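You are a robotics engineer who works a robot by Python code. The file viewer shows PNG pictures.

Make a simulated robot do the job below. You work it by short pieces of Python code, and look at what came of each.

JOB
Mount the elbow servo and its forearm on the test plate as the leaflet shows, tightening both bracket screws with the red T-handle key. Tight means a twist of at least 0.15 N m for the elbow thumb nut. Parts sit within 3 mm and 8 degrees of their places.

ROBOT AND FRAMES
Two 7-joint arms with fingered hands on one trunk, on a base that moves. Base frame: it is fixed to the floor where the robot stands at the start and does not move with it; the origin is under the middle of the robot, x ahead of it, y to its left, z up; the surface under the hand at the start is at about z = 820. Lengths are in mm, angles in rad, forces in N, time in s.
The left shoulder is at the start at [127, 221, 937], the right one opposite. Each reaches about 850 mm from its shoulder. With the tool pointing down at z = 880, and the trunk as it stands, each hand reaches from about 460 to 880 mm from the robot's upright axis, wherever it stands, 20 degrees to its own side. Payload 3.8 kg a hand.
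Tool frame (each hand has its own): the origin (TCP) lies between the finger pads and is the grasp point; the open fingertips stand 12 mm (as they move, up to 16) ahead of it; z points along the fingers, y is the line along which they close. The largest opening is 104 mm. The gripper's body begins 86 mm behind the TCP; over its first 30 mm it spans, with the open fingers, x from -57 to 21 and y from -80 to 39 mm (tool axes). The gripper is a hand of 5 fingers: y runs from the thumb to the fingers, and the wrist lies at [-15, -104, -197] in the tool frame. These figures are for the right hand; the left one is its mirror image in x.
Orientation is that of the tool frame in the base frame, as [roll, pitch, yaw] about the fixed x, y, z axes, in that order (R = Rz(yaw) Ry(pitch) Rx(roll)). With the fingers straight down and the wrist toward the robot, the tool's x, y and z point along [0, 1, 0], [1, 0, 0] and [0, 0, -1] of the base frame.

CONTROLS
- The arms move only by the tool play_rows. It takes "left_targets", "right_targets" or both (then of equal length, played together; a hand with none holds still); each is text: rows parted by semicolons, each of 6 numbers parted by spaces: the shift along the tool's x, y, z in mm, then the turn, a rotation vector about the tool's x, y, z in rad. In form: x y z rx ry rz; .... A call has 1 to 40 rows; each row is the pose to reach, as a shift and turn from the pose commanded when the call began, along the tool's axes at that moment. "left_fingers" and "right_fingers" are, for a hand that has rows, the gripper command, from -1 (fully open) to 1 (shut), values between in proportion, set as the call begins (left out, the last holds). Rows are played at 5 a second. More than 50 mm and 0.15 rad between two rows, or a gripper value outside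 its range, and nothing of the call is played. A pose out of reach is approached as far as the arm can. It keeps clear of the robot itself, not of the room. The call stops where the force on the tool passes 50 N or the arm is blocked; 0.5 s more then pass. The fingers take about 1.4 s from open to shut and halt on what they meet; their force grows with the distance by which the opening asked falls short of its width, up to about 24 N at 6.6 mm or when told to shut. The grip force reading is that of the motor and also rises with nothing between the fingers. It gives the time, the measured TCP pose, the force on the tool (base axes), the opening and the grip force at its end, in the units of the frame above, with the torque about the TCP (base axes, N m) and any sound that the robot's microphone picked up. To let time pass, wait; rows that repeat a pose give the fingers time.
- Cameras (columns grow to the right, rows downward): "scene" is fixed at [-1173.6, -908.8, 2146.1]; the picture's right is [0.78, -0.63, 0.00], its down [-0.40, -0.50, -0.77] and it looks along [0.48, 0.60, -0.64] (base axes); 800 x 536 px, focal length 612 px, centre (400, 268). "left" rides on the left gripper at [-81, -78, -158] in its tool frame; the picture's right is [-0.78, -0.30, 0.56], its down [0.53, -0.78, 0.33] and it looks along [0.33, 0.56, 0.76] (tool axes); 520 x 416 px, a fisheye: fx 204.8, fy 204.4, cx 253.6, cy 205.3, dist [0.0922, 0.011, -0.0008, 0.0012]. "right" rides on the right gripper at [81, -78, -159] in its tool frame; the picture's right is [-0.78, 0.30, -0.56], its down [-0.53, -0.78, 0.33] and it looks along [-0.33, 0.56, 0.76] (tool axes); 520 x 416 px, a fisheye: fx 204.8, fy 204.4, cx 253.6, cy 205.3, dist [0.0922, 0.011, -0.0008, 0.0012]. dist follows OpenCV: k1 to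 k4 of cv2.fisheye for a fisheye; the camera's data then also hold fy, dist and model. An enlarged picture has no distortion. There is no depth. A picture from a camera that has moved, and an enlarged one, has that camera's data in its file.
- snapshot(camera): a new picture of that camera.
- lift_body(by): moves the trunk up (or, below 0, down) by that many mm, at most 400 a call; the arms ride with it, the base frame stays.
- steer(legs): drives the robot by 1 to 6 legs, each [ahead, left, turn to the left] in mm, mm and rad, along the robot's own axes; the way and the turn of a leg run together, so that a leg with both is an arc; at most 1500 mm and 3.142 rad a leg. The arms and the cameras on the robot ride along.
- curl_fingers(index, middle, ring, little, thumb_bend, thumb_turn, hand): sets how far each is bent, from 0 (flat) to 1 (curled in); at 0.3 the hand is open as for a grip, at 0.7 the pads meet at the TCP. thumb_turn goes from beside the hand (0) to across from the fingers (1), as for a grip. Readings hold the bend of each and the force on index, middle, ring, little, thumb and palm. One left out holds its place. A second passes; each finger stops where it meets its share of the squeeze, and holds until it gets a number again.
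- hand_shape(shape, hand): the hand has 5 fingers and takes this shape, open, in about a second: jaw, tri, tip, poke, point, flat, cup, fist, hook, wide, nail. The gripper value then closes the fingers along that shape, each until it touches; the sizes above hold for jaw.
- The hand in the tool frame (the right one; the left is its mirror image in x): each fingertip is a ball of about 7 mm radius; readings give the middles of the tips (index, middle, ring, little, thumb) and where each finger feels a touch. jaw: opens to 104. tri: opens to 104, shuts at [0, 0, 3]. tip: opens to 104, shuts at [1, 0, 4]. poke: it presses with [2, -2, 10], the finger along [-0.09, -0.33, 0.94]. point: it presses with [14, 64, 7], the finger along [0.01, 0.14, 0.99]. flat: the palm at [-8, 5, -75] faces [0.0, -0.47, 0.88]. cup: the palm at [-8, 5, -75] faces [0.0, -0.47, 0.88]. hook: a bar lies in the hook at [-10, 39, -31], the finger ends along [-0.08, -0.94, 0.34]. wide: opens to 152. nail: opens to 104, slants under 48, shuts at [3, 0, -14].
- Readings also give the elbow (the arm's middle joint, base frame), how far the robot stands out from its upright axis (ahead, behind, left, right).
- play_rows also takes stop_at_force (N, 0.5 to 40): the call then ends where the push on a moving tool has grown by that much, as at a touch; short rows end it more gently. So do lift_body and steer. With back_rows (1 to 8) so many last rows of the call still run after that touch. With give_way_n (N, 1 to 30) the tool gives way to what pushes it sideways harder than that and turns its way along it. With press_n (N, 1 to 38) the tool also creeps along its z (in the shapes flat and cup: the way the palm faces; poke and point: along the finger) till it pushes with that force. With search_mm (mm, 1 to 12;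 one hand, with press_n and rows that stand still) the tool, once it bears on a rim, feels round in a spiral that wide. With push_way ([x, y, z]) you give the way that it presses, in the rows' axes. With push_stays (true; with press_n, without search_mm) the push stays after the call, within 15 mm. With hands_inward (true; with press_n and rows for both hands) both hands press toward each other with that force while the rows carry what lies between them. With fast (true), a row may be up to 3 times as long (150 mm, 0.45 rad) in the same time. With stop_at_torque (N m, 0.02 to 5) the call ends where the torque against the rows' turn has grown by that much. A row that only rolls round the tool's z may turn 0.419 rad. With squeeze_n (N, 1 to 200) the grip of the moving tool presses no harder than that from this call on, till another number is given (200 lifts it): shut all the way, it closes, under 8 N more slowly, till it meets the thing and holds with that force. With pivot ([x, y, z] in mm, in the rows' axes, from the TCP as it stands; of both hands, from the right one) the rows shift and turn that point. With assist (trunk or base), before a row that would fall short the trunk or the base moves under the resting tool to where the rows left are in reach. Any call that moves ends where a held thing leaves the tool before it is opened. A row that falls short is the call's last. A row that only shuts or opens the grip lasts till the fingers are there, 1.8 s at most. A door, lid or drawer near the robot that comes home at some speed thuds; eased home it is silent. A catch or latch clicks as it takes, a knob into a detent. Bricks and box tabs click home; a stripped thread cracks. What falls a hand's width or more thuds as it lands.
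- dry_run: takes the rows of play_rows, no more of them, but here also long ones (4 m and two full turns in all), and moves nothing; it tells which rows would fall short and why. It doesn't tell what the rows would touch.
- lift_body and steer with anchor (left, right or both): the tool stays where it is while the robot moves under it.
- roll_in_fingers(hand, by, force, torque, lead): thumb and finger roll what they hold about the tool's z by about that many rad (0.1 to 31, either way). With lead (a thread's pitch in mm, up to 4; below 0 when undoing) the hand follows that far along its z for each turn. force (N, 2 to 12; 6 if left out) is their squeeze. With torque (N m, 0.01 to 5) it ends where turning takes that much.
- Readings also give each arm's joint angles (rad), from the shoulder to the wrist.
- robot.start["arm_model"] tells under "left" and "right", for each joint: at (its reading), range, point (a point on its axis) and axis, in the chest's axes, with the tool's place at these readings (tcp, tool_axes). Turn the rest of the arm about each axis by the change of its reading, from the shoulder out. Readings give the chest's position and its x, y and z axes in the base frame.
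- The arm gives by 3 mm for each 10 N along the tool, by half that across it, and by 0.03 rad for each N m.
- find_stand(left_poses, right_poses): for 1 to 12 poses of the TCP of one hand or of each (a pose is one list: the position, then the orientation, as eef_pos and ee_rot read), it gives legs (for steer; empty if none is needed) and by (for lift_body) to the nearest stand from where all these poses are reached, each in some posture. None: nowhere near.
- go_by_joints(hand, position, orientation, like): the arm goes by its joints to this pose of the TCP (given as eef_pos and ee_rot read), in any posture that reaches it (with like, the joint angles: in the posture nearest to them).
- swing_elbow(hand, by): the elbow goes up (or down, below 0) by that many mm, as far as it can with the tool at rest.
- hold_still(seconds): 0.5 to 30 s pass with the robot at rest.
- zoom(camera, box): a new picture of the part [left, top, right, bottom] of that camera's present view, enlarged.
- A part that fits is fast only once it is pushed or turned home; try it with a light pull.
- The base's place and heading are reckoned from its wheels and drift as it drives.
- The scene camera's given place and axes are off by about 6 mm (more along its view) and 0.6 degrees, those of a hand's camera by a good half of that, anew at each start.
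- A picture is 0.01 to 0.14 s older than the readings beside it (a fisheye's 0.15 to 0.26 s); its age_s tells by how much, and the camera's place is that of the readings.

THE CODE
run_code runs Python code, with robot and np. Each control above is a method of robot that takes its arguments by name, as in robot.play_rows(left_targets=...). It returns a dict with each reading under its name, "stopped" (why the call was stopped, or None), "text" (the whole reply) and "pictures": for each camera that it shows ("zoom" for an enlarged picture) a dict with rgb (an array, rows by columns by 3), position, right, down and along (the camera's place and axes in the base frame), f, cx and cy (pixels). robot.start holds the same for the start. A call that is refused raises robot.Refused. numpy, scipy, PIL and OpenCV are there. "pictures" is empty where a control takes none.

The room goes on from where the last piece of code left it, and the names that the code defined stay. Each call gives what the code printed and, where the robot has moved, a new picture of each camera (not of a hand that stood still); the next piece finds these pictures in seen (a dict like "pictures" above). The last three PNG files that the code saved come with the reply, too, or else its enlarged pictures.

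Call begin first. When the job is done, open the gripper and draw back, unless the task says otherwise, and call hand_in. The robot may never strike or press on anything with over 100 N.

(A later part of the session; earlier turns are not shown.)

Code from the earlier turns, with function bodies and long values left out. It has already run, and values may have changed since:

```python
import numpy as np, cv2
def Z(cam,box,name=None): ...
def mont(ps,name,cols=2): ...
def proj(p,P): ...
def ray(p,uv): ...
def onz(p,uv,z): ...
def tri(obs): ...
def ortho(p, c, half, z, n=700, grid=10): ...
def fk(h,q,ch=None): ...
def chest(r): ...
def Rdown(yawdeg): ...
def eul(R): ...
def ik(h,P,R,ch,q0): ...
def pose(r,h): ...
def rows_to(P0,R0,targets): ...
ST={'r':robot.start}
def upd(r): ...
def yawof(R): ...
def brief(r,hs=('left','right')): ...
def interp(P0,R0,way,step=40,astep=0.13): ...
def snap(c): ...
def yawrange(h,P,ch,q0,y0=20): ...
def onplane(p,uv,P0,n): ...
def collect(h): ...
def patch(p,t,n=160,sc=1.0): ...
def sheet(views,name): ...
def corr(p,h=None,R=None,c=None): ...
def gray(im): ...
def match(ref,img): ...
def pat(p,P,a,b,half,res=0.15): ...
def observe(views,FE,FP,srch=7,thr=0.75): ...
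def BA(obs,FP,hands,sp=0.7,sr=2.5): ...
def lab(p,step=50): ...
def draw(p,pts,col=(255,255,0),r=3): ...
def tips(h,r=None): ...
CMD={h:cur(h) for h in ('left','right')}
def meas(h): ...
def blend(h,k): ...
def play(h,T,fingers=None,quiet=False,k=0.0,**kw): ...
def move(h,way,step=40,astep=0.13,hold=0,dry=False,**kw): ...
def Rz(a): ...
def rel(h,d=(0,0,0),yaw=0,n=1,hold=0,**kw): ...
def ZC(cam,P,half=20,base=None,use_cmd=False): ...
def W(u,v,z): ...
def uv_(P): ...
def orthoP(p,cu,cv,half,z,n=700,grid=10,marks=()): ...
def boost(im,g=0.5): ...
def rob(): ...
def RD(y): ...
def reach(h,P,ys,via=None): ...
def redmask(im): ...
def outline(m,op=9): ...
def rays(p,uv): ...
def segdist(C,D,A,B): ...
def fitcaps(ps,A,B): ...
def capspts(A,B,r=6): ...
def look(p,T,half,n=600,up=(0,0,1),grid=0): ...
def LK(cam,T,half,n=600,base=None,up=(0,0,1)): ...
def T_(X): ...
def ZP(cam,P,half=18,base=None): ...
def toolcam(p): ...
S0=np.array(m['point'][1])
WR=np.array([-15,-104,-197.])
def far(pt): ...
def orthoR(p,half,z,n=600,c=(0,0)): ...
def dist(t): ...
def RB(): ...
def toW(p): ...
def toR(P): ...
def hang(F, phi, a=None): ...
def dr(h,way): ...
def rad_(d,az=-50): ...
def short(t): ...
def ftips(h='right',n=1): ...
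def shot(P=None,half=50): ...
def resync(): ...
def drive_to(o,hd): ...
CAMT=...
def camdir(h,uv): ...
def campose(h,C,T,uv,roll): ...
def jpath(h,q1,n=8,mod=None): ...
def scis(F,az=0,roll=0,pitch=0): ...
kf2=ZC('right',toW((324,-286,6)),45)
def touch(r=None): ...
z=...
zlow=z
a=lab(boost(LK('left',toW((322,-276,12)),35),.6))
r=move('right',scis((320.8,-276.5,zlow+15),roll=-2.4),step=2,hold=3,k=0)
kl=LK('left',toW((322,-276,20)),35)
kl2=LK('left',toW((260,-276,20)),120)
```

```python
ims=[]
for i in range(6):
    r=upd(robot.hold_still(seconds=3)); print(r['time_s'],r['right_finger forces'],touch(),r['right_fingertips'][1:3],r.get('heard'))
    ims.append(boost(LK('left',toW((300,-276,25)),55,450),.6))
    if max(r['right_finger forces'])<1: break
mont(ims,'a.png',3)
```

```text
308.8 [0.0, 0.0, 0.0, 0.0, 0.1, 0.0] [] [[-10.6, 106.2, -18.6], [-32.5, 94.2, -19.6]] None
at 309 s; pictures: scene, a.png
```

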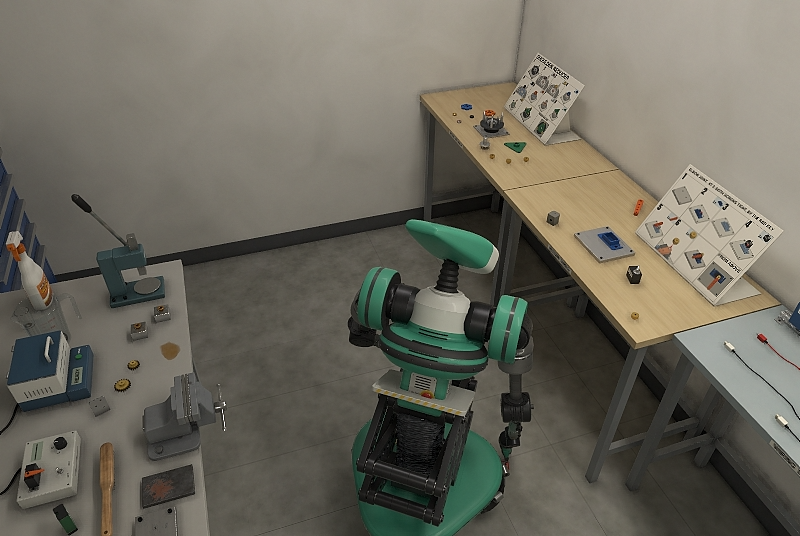

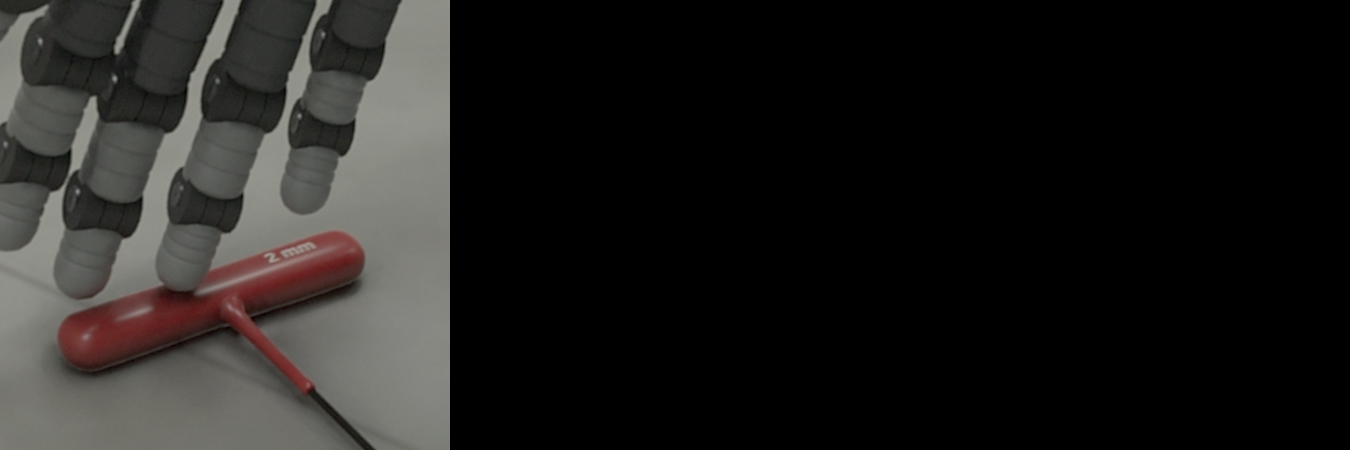

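```python
r=move('right',scis((335,-290,110)),step=25,hold=1)
kf2=ZC('right',toW((320,-250,6)),75); kl=ZC('left',toW((320,-230,6)),55)
mont([boost(orthoR(kf2,130,6,700,(320,-230)),.7),boost(orthoR(kl,130,6,700,(320,-230)),.7)],'a.png',2)
r=upd(robot.hand_shape(shape='cup',hand='right'))
CP={}
for g in (0,0.3,0.5,0.6,0.7,0.8,0.9):
    rel('right',hold=2,fingers=g,quiet=True); T=[]
    for i in range(3):
        r=rel('right',(0,0,3*(-1)**i),hold=3,quiet=True); T.append(r['right_fingertips'])
    rel('right',(0,0,-3),quiet=True)
    CP[g]=np.mean(T,0); t=CP[g]; print(g,r['right_bend'],t[:3].round(1).tolist(),'spacing',(t[0,0]-t[1,0]).round(1),(t[1,0]-t[2,0]).round(1),dist(t),r['right_grip_width'])
```

```text
t310.3 right [ 14.5 -25.  177.5] yaw -33.5 z [-0.256, 0.749, -0.611] F [0.4, 0.0, -1.0] T [0.01, -0.03, -0.04] w 0.0 g 0.1 ff [0.1, 0.1, 0.0, 0.1, 0.1, 0.0]
   err [-0.52  2.33  0.39] [ 4.5  3.8 -7. ]
0 [0.11, 0.09, 0.1, 0.15, 0.76, 0.25] [[16.7, 84.5, -13.9], [-9.8, 94.0, -8.0], [-35.9, 84.6, -12.0]] spacing 26.5 26.1 [265.0, 274.0, 265.0, 245.0, 227.0] 31.6
0.3 [0.17, 0.13, 0.16, 0.24, 0.76, 0.25] [[17.0, 78.5, -9.3], [-9.8, 86.8, -1.5], [-35.0, 79.5, -8.1]] spacing 26.8 25.2 [264.0, 273.0, 264.0, 243.0, 228.0] 24.3
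0.5 [0.22, 0.18, 0.2, 0.32, 0.77, 0.24] [[14.9, 71.8, -6.2], [-9.9, 80.1, 0.9], [-35.8, 72.7, -4.2]] spacing 24.8 25.9 [261.0, 270.0, 262.0, 241.0, 228.0] 14.6
0.6 [0.25, 0.19, 0.23, 0.36, 0.78, 0.24] [[16.2, 67.5, -3.4], [-10.0, 77.6, 3.5], [-33.4, 69.4, -3.0]] spacing 26.2 23.4 [261.0, 271.0, 261.0, 240.0, 227.0] 11.6
0.7 [0.27, 0.22, 0.26, 0.38, 0.33, 0.25] [[15.6, 64.8, -2.9], [-9.8, 73.2, 4.4], [-33.2, 64.4, -0.9]] spacing 25.4 23.4 [259.0, 268.0, 259.0, 239.0, 229.0] 9.1
0.8 [0.3, 0.23, 0.27, 0.41, 0.77, 0.25] [[15.8, 62.8, -1.8], [-10.2, 69.7, 5.2], [-33.2, 62.2, 0.2]] spacing 26.0 23.0 [259.0, 267.0, 259.0, 238.0, 228.0] 6.7
0.9 [0.33, 0.26, 0.3, 0.44, 0.77, 0.25] [[14.0, 58.6, -0.8], [-9.6, 65.0, 5.5], [-33.2, 58.5, 1.0]] spacing 23.6 23.6 [256.0, 264.0, 257.0, 236.0, 228.0] 2.6
at 343 s; pictures: scene, right, a.png
```

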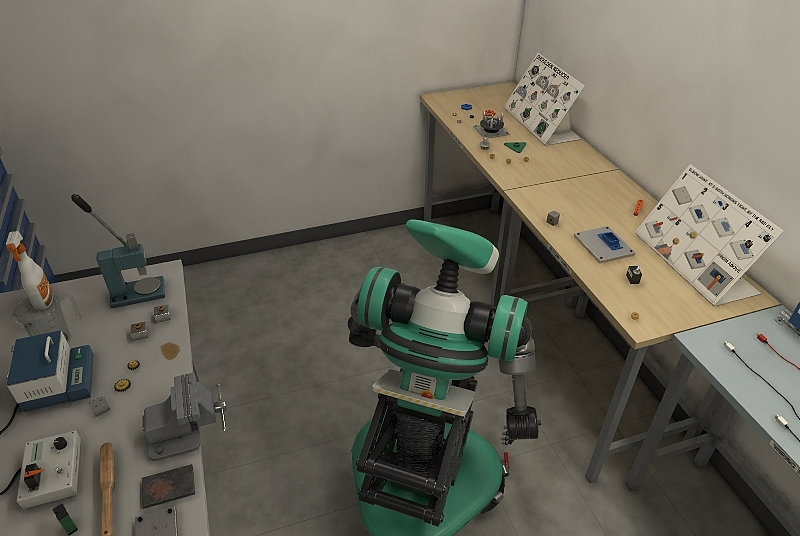

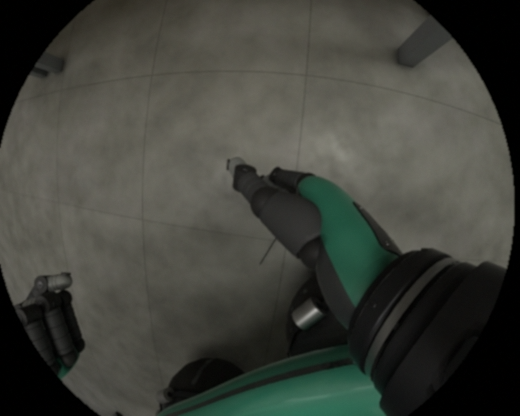

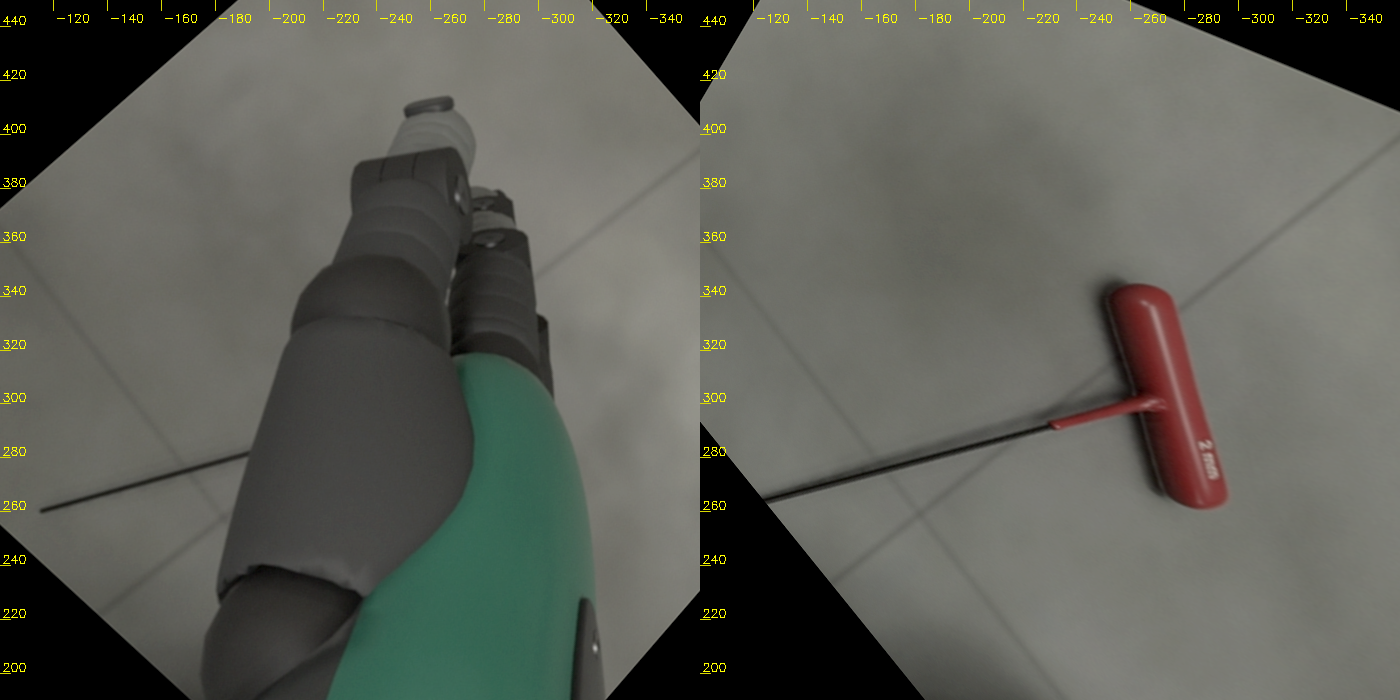

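```python
r=upd(robot.hand_shape(shape='cup',hand='right')); rel('right',hold=2,fingers=-1,quiet=True)
r=upd(robot.steer(legs=[[36,90,0]])); resync(); print(r['stopped'],r['robot x, y, heading'])
ch=chest(ST['r']); SW=ch[0]+ch[1]@S0; SH=toR(SW); print(SH)
way=[scis((310,-350,110),az=-30),scis((275,-385,90),az=-76),scis((255,-365,6),az=-76)]
for P,R in way: print('wrist',toR(P+R@WR),np.linalg.norm(P+R@WR-SW),'cam',toR(P+R@CAMT['right'][0]))
t=dr('right',way); print(t)
if 'every row' in t: r=move('right',way[:2],step=25,hold=2); print(r['right_joint angles'])
kf2=ZC('right',toW((266,-362,6)),55); kl=ZC('left',toW((266,-340,6)),45)
mont([boost(orthoR(kf2,70,6,700,(266,-362)),.7),boost(orthoR(kl,70,6,700,(266,-362)),.7)],'a.png',2)
```

```text
None [-388.5, 72.0, 0.525]
[ 158.6  -219.96  868.89]
wrist [ 237.86 -308.35  367.33] 515.4195445212129 cam [ 338.35 -342.25  357.85]
wrist [ 254.85 -304.18  347.33] 537.0106110348685 cam [ 300.27 -400.01  337.85]
wrist [ 234.85 -284.18  263.33] 613.7096840173431 cam [ 280.27 -380.01  253.85]
right hand would fall short: row 3 (row 3: the arm would meet the robot's body; short by 22.0 mm and 0.0 rad; another posture of the arm reaches the last pose; with assist the robot looks for a place from which the rows are in reach)
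at 346 s; pictures: scene, right, left, a.png
```

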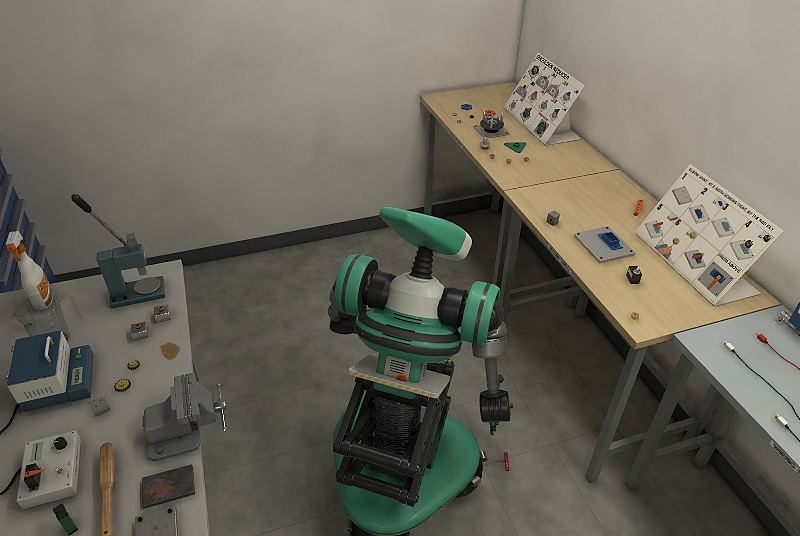

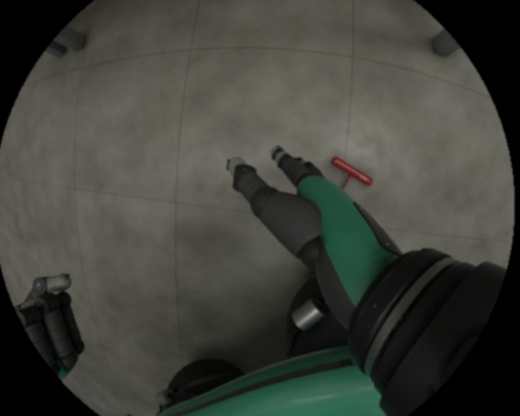

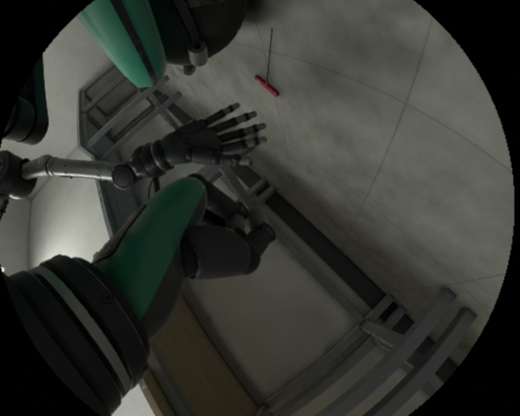

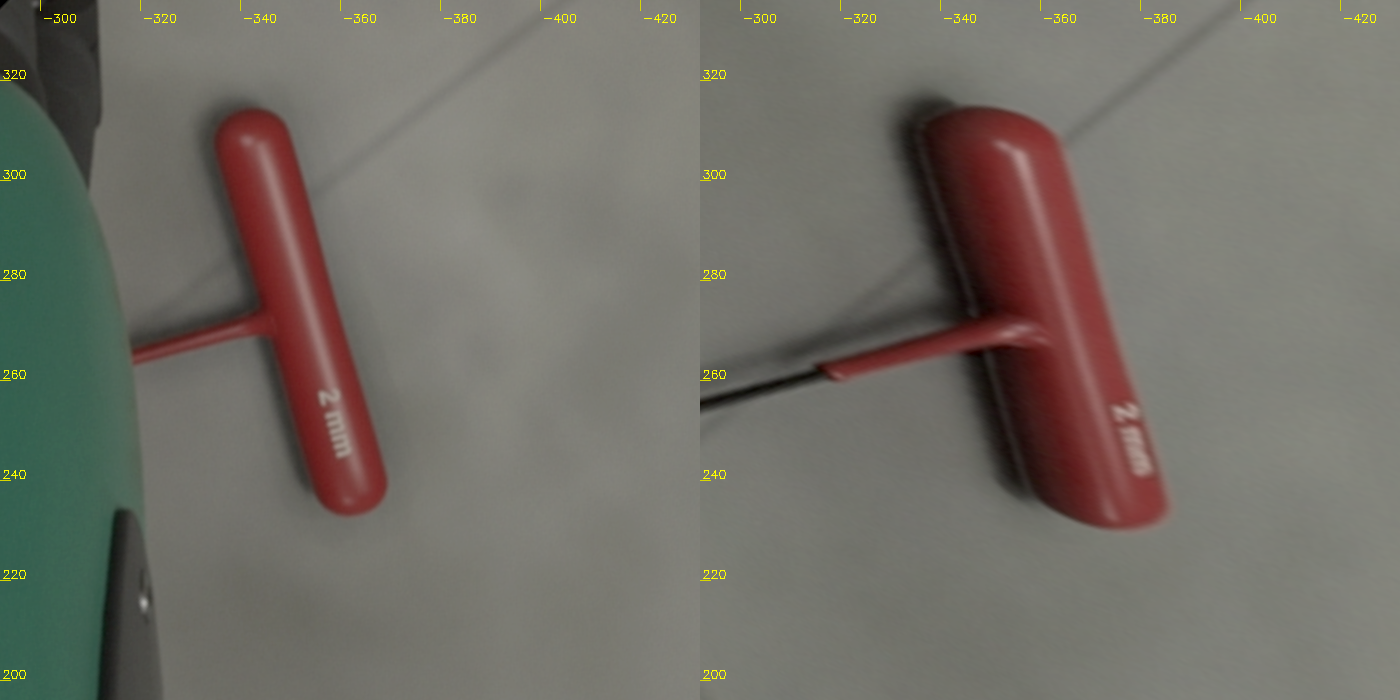

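```python
AZ=-73.5
for x in (240,262,285,305):
    for y in (-335,-355,-375,-395):
        way=[scis((310,-350,110),az=-30),scis((x+15,y-15,90),az=AZ),scis((x,y,4),az=AZ,roll=-2)]
        P,R=way[-1]; w=toR(P+R@WR)
        print((x,y),'wrist',w.round(),'%.0f'%np.linalg.norm(P+R@WR-SW),'wheel %.0f'%np.hypot(w[0]-100,w[1]+173),short(dr('right',way))[:90])
```

```text
(240, -335) wrist [ 214. -247.  258.] 614 wheel 136 row 3 (row 3: the arm would meet the robot's body; short by 61.0 mm and 0.017 rad; no clea
(240, -355) wrist [ 214. -267.  258.] 615 wheel 147 row 3 (row 3: the arm would meet the robot's body; short by 44.0 mm and 0.017 rad; another
(240, -375) wrist [ 214. -287.  258.] 617 wheel 161 row 3 (row 3: the arm would meet the robot's body; short by 22.0 mm and 0.017 rad; another
(240, -395) wrist [ 214. -307.  258.] 619 wheel 175 OK
(262, -335) wrist [ 236. -247.  258.] 616 wheel 154 row 3 (row 3: the arm would meet the robot's body; short by 54.0 mm and 0.017 rad; another
(262, -355) wrist [ 236. -267.  258.] 617 wheel 165 row 3 (row 3: the arm would meet the robot's body; short by 43.0 mm and 0.017 rad; another
(262, -375) wrist [ 236. -287.  258.] 619 wheel 177 row 3 (row 3: the arm would meet the robot's body; short by 21.0 mm and 0.0 rad; another p
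(262, -395) wrist [ 236. -307.  258.] 622 wheel 190 OK
(285, -335) wrist [ 259. -247.  258.] 619 wheel 175 row 3 (row 3: the arm would meet the robot's body; short by 50.0 mm and 0.017 rad; another
(285, -355) wrist [ 259. -267.  258.] 621 wheel 184 row 3 (row 3: the arm would meet the robot's body; short by 32.0 mm and 0.017 rad; another
(285, -375) wrist [ 259. -287.  258.] 622 wheel 195 row 3 (row 3: the arm would meet the robot's body; short by 21.0 mm and 0.0 rad; another p
(285, -395) wrist [ 259. -307.  258.] 625 wheel 208 OK
(305, -335) wrist [ 279. -247.  258.] 623 wheel 193 row 3 (row 3: the arm would meet the robot's body; short by 47.0 mm and 0.017 rad; another
(305, -355) wrist [ 279. -267.  258.] 624 wheel 202 row 3 (row 3: the arm would meet the robot's body; short by 33.0 mm and 0.017 rad; no clea
(305, -375) wrist [ 279. -287.  258.] 626 wheel 212 row 3 (row 3: the arm is stretched; short by 8.0 mm and 0.0 rad; no clear posture reaches 
(305, -395) wrist [ 279. -307.  258.] 628 wheel 223 row 3 (row 3: the arm is stretched; short by 7.0 mm and 0.0 rad; no clear posture reaches
at 346 s; pictures: scene
```

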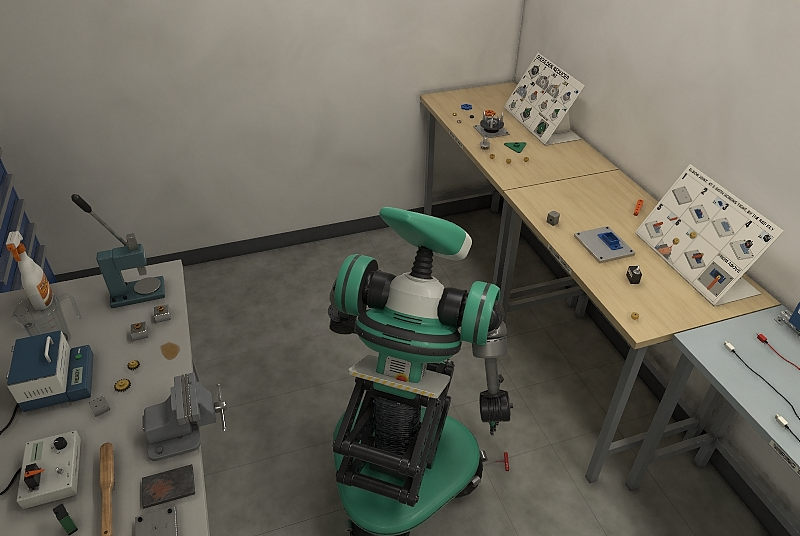

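```python
r=upd(robot.steer(legs=[[23,45,0]])); resync(); print(r['stopped'],r['robot x, y, heading'])
ch=chest(ST['r']); SW=ch[0]+ch[1]@S0; SH=toR(SW); print(SH)
way=[scis((310,-360,110),az=-30),scis((260,-415,90),az=AZ),scis((240,-400,50),az=AZ),scis((240,-400,4),az=AZ,roll=-2)]
t=dr('right',way); print(t)
if 'every row' in t: r=move('right',way[:3],step=25,hold=2); print(r['right_joint angles'])
kf2=ZC('right',toW((250,-397,6)),55); kl=LK('left',toW((230,-360,80)),150)
mont([boost(orthoR(kf2,60,6,700,(250,-397)),.7),boost(kl,.6)],'a.png',2)
```

```text
None [-389.7, 122.0, 0.526]
[ 157.18 -219.56  868.59]
every row is in reach
t351.7 right [ 72.8 -34.6 114.7] yaw -106.9 z [0.646, 0.453, -0.615] F [0.3, 0.1, 0.6] T [0.01, 0.01, -0.01] w 58.4 g 0.0 ff [0.1, 0.0, 0.0, 0.0, 0.0, 0.0]
   err [-1.69  0.31 -2.41] [-3.4 -3.  -2.5]
[0.145, 0.019, 0.316, 0.974, -0.033, -0.222, 2.505]
at 352 s; pictures: scene, right, left, a.png
```

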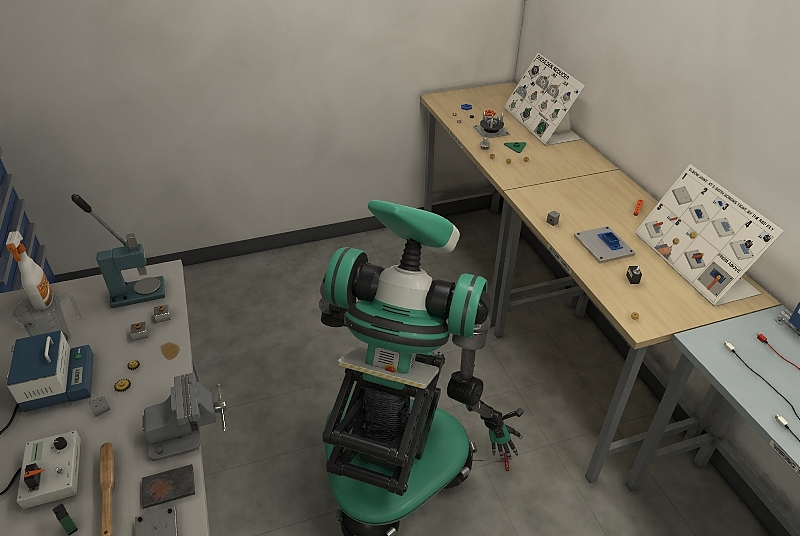

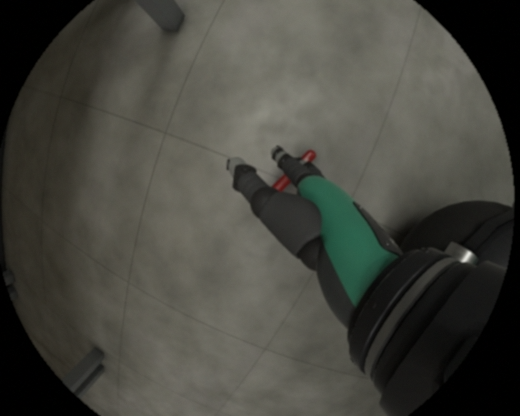

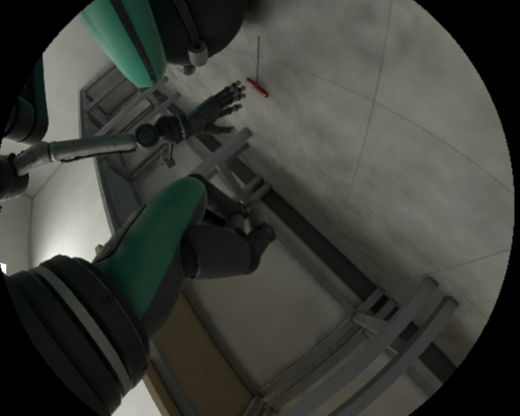

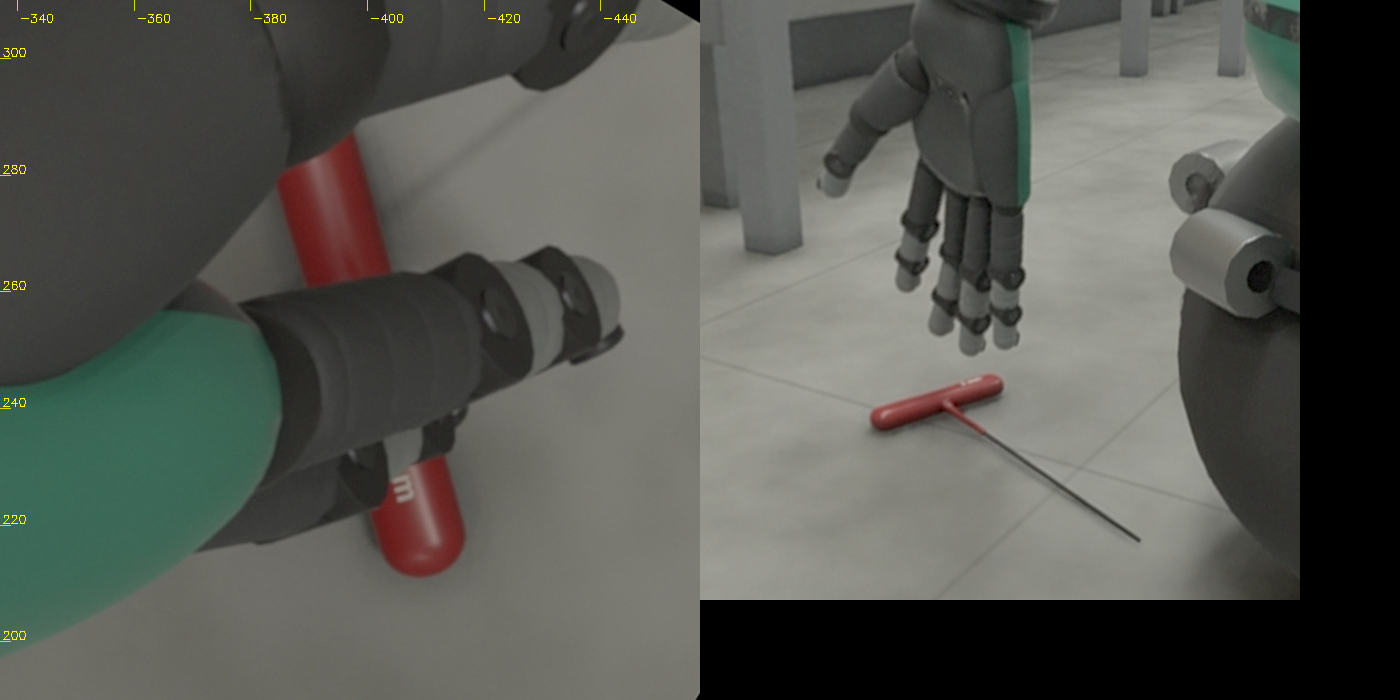

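```python
AZ=-73.8; PX=np.array([240.7,-402.4]); 
r=move('right',scis((*PX,21),az=AZ,roll=-1.5),step=8,hold=2,stop_at_force=4,k=0); print(r['right_joint angles'],[toR(t).round(1) for t in tips('right')])
def three(z=12):
    T=toW((*PX,z)); 
    return [boost(orthoR(ZC('right',T,50),60,6,600,tuple(PX)),.7),lab(boost(LK('left',T,35),.6)),lab(boost(LK('scene',T,45),.6))]
mont(three(),'a.png',3)
```

```text
t353.4 right [ 74.9 -37.4  85.8] yaw -106.4 z [0.659, 0.444, -0.608] F [-0.4, -0.3, 0.0] T [0.0, 0.01, -0.01] w 58.4 g 0.1 ff [0.0, 0.0, 0.1, 0.1, 0.1, 0.0]
   err [-0.49 -1.39 -2.12] [ 8.3  0.5 -4.5]
[0.302, 0.028, 0.398, 0.677, -0.096, -0.063, 2.477] [array([ 254.6, -437. ,   39. ]), array([ 243.5, -416.6,   19.7]), array([ 237.2, -387.3,   17.8]), array([ 229.4, -354.4,   33.2]), array([ 292.2, -439.3,   97.8])]
at 353 s; pictures: scene, right, a.png
```

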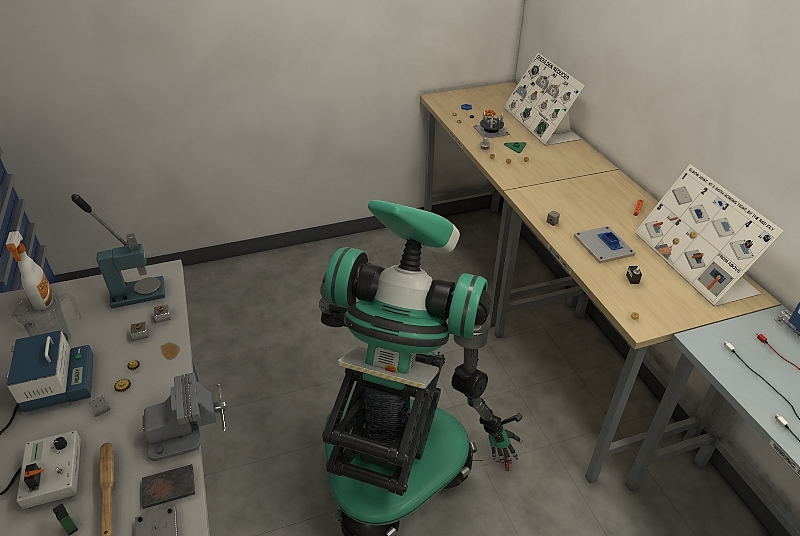

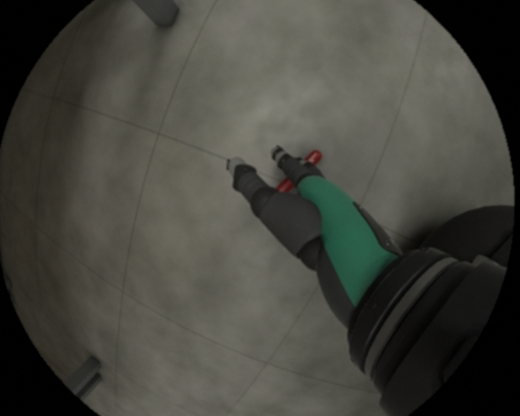

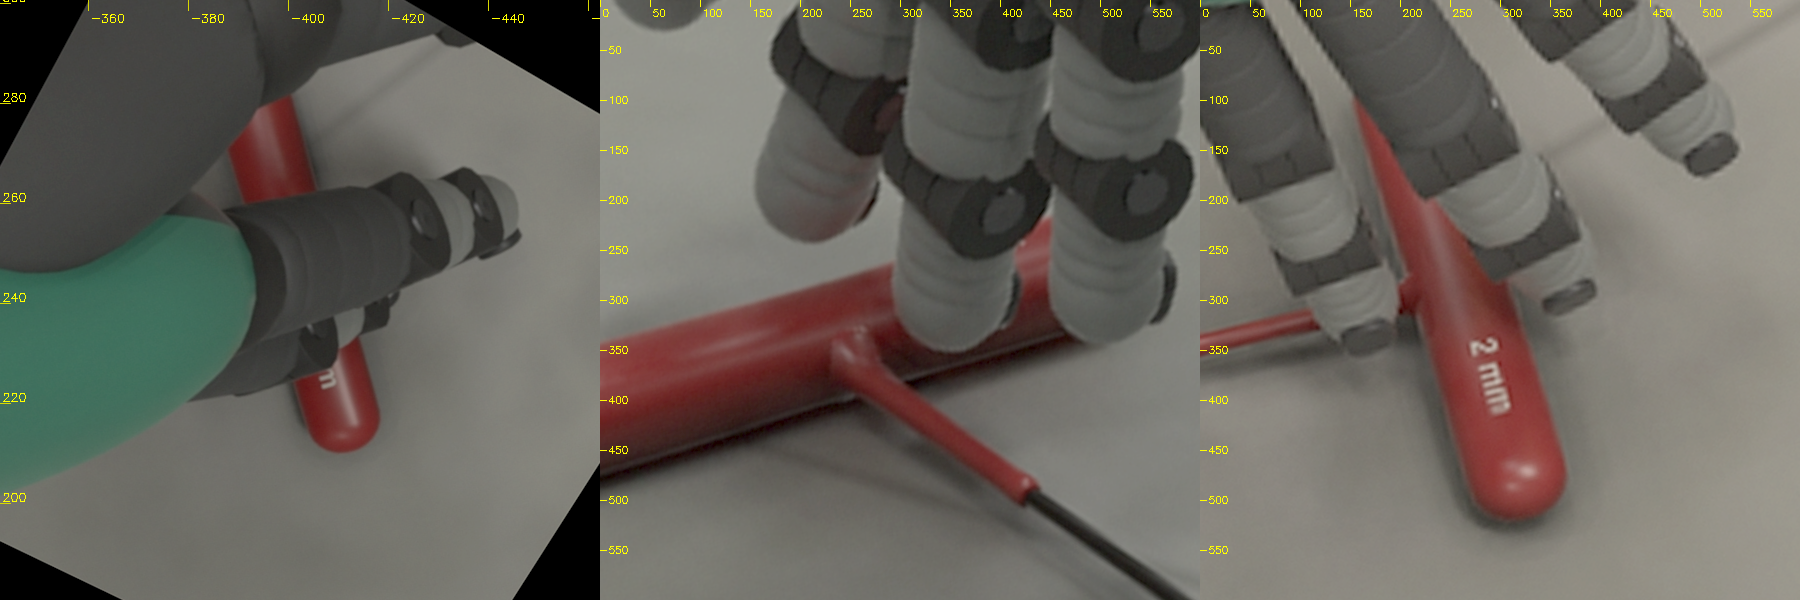

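```python
PX=np.array([240.7,-404.2]); RO=-1.5
r=move('right',scis((*PX,20),az=AZ,roll=RO),step=8,hold=1,k=0,quiet=True)
for z in (14,11,9.5,8.5,7.5,6.7,6,5.3,4.6,4):
    r=move('right',scis((*PX,z),az=AZ,roll=RO),step=2,hold=3,k=0,quiet=True); print(z,r['right_force'],r['right_finger forces'],touch())
    if r['stopped'] or r['right_force'][2]>2 or max(r['right_finger forces'])>1.5: break
ZF=z; print(z,r['right_joint angles'],[toR(t).round(1) for t in tips('right')])
mont(three(),'a.png',3)
```

```text
14 [0.0, 0.2, 0.4] [0.0, 0.1, 0.2, 0.0, 0.0, 0.1] []
11 [-0.3, 1.0, 0.3] [0.0, 0.0, 0.1, 0.0, 0.1, 0.1] []
9.5 [0.0, 0.4, 0.0] [0.1, 0.1, 0.1, 0.1, 0.1, 0.0] []
8.5 [-0.5, -1.1, -0.7] [0.0, 0.1, 0.1, 0.0, 0.0, 0.0] []
7.5 [-1.7, 2.2, 7.9] [0.0, 0.0, 8.7, 0.1, 0.0, 0.0] ['right_touch: [-, -, [-43.0, 107.9, -28.0], -, -]']
7.5 [0.412, 0.056, 0.452, 0.466, -0.12, 0.024, 2.438] [array([ 252.9, -438.9,   28.4]), array([ 241.5, -418.5,    9.1]), array([ 234. , -390.2,    7.4]), array([ 227.6, -356.2,   22.5]), array([ 291.2, -440.9,   86.6])]
at 359 s; pictures: scene, right, a.png
```

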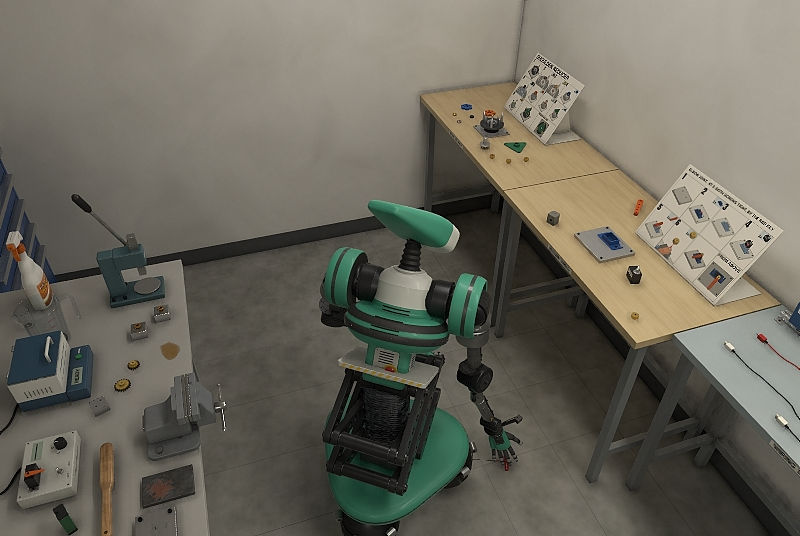

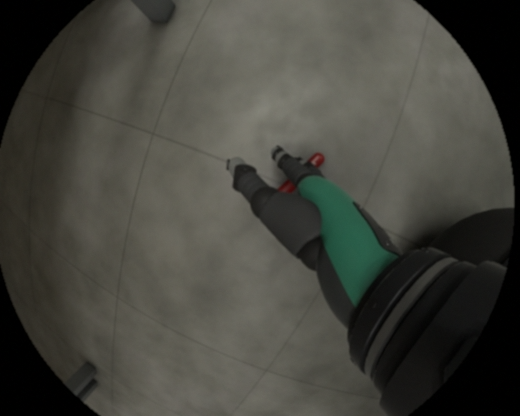

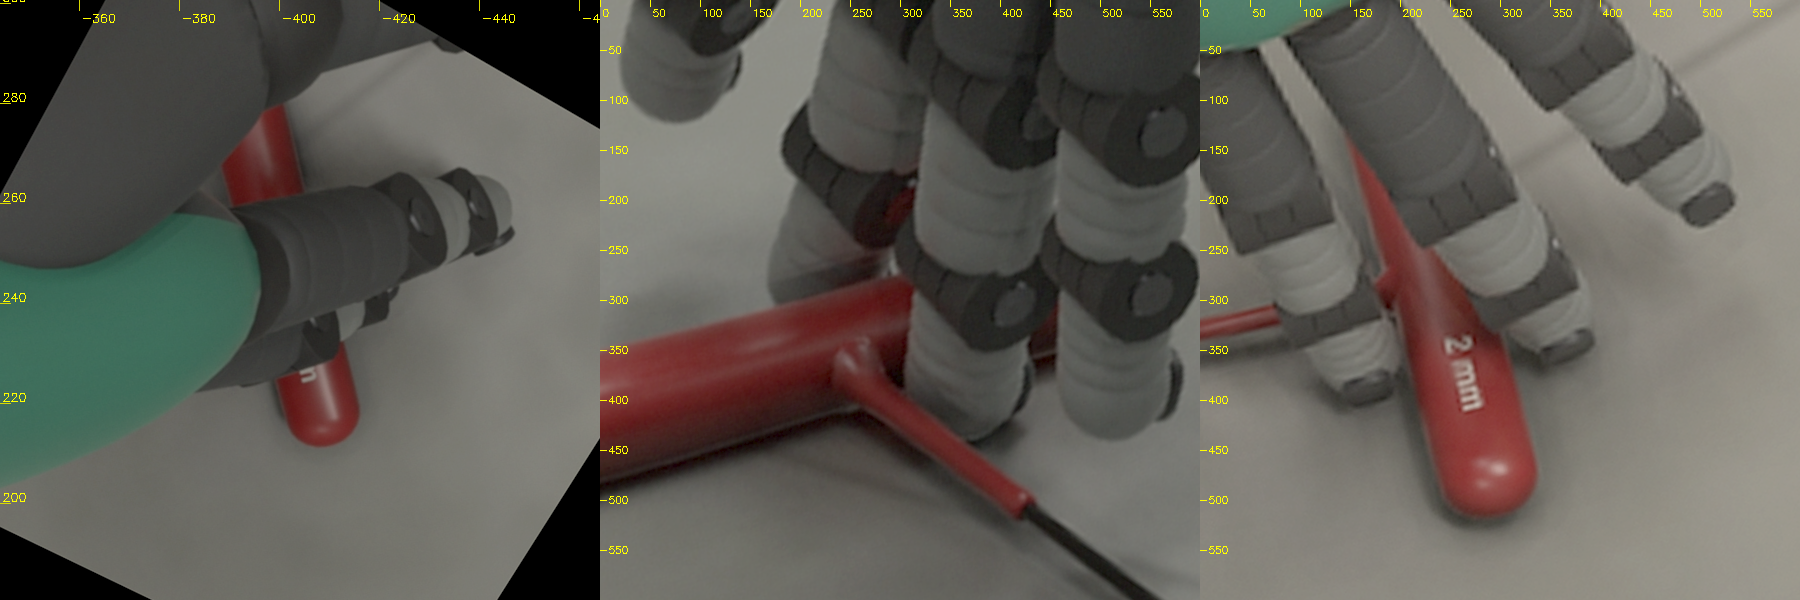

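```python
r=move('right',scis((*PX,8.3),az=AZ,roll=RO),step=2,hold=3,k=0,squeeze_n=4)
r=upd(robot.curl_fingers(middle=0.03,ring=0.03,hand='right')); print(r['right_finger forces'],r['right_bend'],r['right_fingertips'][1:3],touch())
for i in range(6):
    r=upd(robot.hold_still(seconds=1.5)); print(r['time_s'],r['right_force'],r['right_finger forces'],r['right_fingertips'][1:3],touch())
print([toR(t).round(1) for t in tips('right')])
mont(three(),'a.png',3)
```

```text
t360.1 right [ 75.6 -37.4  73.2] yaw -106.7 z [0.656, 0.438, -0.615] F [0.3, 0.9, 2.1] T [-0.1, 0.11, 0.02] w 58.4 g 0.0 ff [0.0, 0.0, 1.3, 0.0, 0.1, 0.0]
   err [-0.69  0.17 -2.02] [ 1.   6.3 -6.1]
[0.0, 1.9, 0.8, 0.0, 0.1, 0.1] [0.0, 0.0, 0.0, 0.0, 0.77, 0.25] [[-9.8, 108.5, -22.1], [-34.8, 98.7, -24.4]] ['right_touch: [-, [-14.9, 110.9, -22.8], [-30.2, 102.4, -24.2], -, -]']
362.9 [0.3, 0.1, 1.8] [0.0, 0.9, 1.9, 0.0, 0.1, 0.0] [[-10.0, 107.5, -21.9], [-34.7, 98.8, -24.6]] ['right_touch: [-, [-14.4, 108.8, -23.3], [-36.6, 103.8, -23.7], -, -]']
364.4 [-0.7, 0.6, 3.5] [0.0, 0.9, 4.3, 0.1, 0.0, 0.0] [[-8.9, 107.4, -20.2], [-36.0, 97.4, -23.2]] ['right_touch: [-, [-15.3, 106.0, -22.2], [-37.6, 103.8, -23.3], -, -]']
365.9 [-0.5, -0.3, 1.9] [0.0, 2.0, 1.5, 0.0, 0.0, 0.1] [[-9.1, 106.1, -20.4], [-36.0, 97.4, -23.2]] ['right_touch: [-, [-14.0, 110.4, -19.3], [-34.7, 102.1, -23.0], -, -]']
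367.4 [0.0, 0.4, 1.6] [0.0, 0.9, 1.6, 0.1, 0.1, 0.0] [[-9.1, 106.8, -21.9], [-36.0, 97.4, -23.2]] ['right_touch: [-, [-14.0, 110.5, -21.1], [-36.0, 103.3, -23.7], -, -]']
368.9 [-1.3, 0.9, 3.5] [0.0, 0.4, 3.4, 0.1, 0.0, 0.0] [[-9.4, 108.1, -22.1], [-36.0, 97.4, -23.2]] ['right_touch: [-, [-14.6, 104.5, -22.3], [-38.8, 103.2, -22.7], -, -]']
370.4 [-0.8, -0.8, 4.0] [0.0, 0.4, 4.6, 0.0, 0.0, 0.0] [[-7.9, 107.3, -19.5], [-36.0, 97.4, -23.2]] ['right_touch: [-, [-14.5, 103.5, -21.6], [-38.7, 104.2, -21.7], -, -]']
[array([ 253.3, -438.7,   26.9]), array([ 247.4, -418.8,    6.6]), array([ 240.2, -389.6,    5.8]), array([ 228.1, -356.1,   21.1]), array([ 291.5, -440.9,   85.1])]
at 370 s; pictures: scene, right, a.png
```

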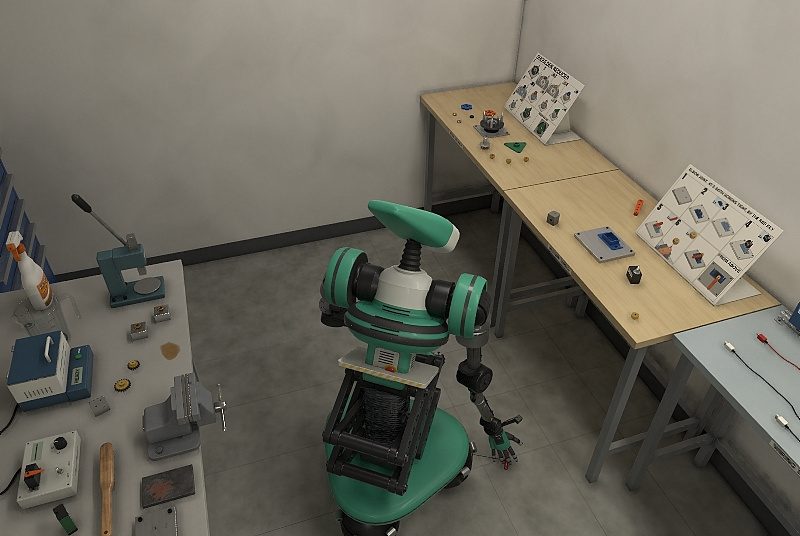

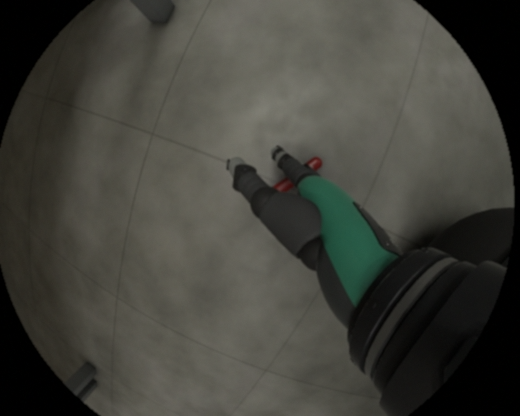

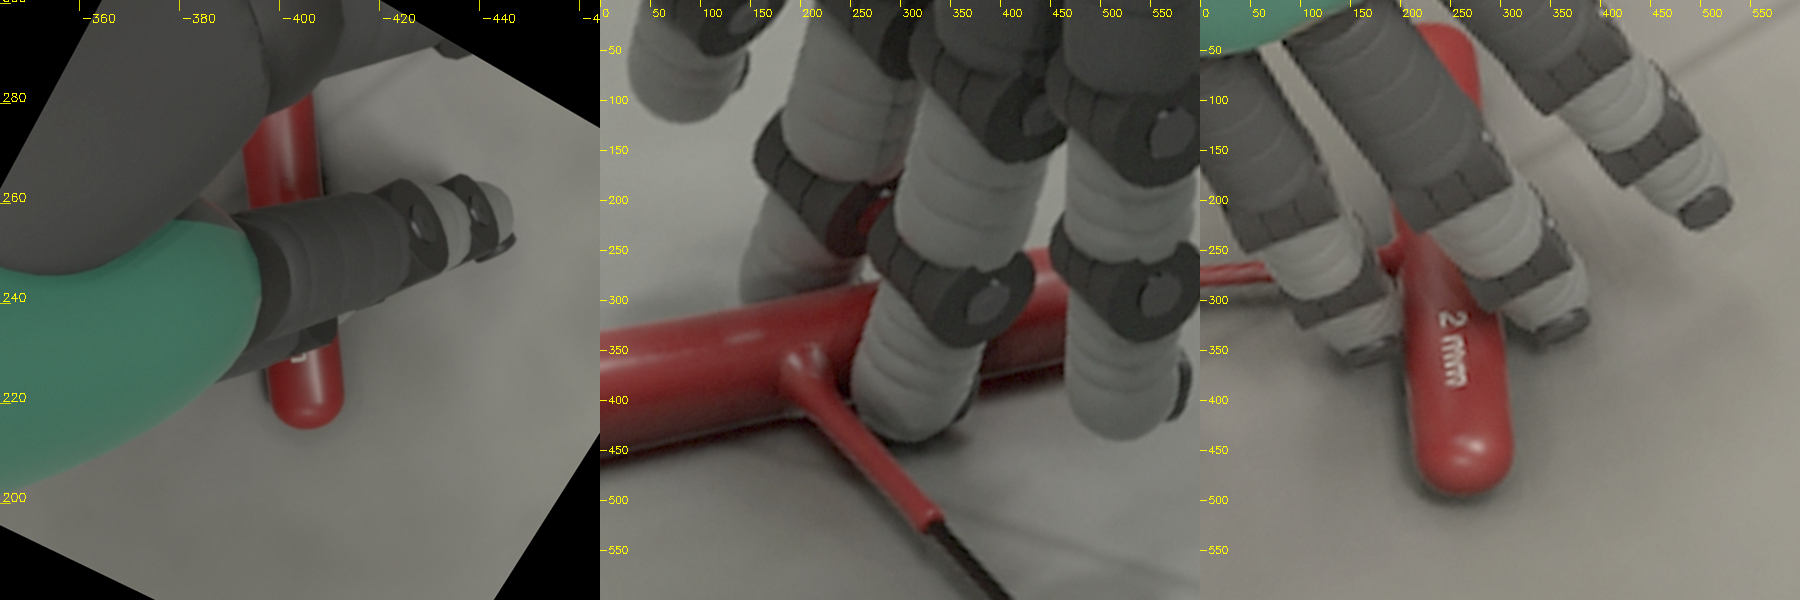

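```python
def st(r=None):
    r=r or ST['r']; print(r['time_s'],r['right_force'],r['right_finger forces'],r['right_bend'][:4],r['right_fingertips'][1:3],touch(r),r.get('heard'))
r=move('right',scis((*PX,8.8),az=AZ,roll=RO),step=2,hold=3,k=0,squeeze_n=7,quiet=True); st()
r=upd(robot.curl_fingers(middle=0.04,ring=0.04,hand='right')); st()
for i in range(3):
    r=upd(robot.hold_still(seconds=1)); st()
a=three()
r=move('right',scis((*PX,18),az=AZ,roll=RO),step=2,hold=2,k=0,quiet=True); st()
for i in range(3):
    r=upd(robot.hold_still(seconds=1.5)); st()
mont(a+three(20),'a.png',3)
```

```text
372.0 [-0.9, -0.3, 3.8] [0.0, 0.2, 2.8, 0.1, 0.0, 0.0] [0.0, 0.0, 0.0, 0.0] [[-9.3, 107.1, -21.5], [-36.0, 97.4, -23.2]] ['right_touch: [-, -, [-38.9, 104.6, -23.1], -, -]'] None
372.9 [-1.1, -0.3, 2.3] [0.0, 3.1, 1.6, 0.0, 0.1, 0.0] [0.0, 0.02, 0.0, 0.0] [[-9.4, 103.8, -17.7], [-33.6, 97.1, -22.8]] ['right_touch: [-, [-14.7, 106.9, -17.7], [-28.9, 100.5, -22.1], -, -]'] None
373.9 [-0.5, -0.1, 1.0] [0.0, 3.2, 2.1, 0.0, 0.1, 0.1] [0.0, 0.02, 0.01, 0.0] [[-8.0, 104.3, -17.9], [-32.6, 96.6, -23.0]] ['right_touch: [-, [-13.3, 106.6, -18.2], [-28.6, 100.4, -23.1], -, -]'] None
374.9 [-0.9, 0.2, 1.6] [0.0, 3.1, 1.8, 0.0, 0.0, 0.0] [0.0, 0.01, 0.01, 0.0] [[-8.0, 104.3, -17.9], [-32.3, 96.9, -23.0]] ['right_touch: [-, [-12.4, 105.6, -18.2], [-29.7, 100.7, -22.7], -, -]'] None
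375.9 [-0.4, -0.3, 0.2] [0.0, 3.3, 2.0, 0.1, 0.1, 0.0] [0.0, 0.01, 0.01, 0.0] [[-8.0, 104.3, -17.9], [-32.3, 96.9, -23.0]] ['right_touch: [-, [-12.4, 106.9, -18.2], [-28.8, 101.1, -22.4], -, -]'] None
377.5 [-0.7, 0.3, -0.7] [0.0, 1.7, 1.7, 0.1, 0.0, 0.1] [0.0, 0.02, 0.02, 0.0] [[-8.0, 104.3, -17.9], [-33.4, 96.0, -21.5]] ['right_touch: [-, [-14.5, 101.1, -19.7], [-28.2, 99.7, -22.5], -, -]'] None
379.0 [0.1, -1.3, 0.3] [0.1, 1.8, 1.7, 0.0, 0.1, 0.0] [0.0, 0.01, 0.02, 0.0] [[-8.0, 104.3, -17.9], [-31.9, 96.0, -23.2]] ['right_touch: [-, [-14.3, 102.5, -19.9], [-27.6, 99.8, -22.8], -, -]'] None
380.6 [0.0, 0.5, 0.4] [0.0, 1.4, 1.6, 0.0, 0.1, 0.1] [0.0, 0.01, 0.02, 0.0] [[-7.5, 104.6, -18.7], [-31.9, 96.0, -23.2]] ['right_touch: [-, [-14.0, 102.6, -20.1], [-28.2, 102.3, -21.8], -, -]'] None
382.1 [-0.1, 0.1, -0.3] [0.1, 1.5, 1.6, 0.1, 0.0, 0.0] [0.0, 0.01, 0.02, 0.0] [[-7.5, 104.6, -18.7], [-31.9, 96.0, -23.2]] ['right_touch: [-, [-14.4, 102.7, -20.1], [-27.8, 101.6, -21.6], -, -]'] None
at 382 s; pictures: scene, right, a.png
```

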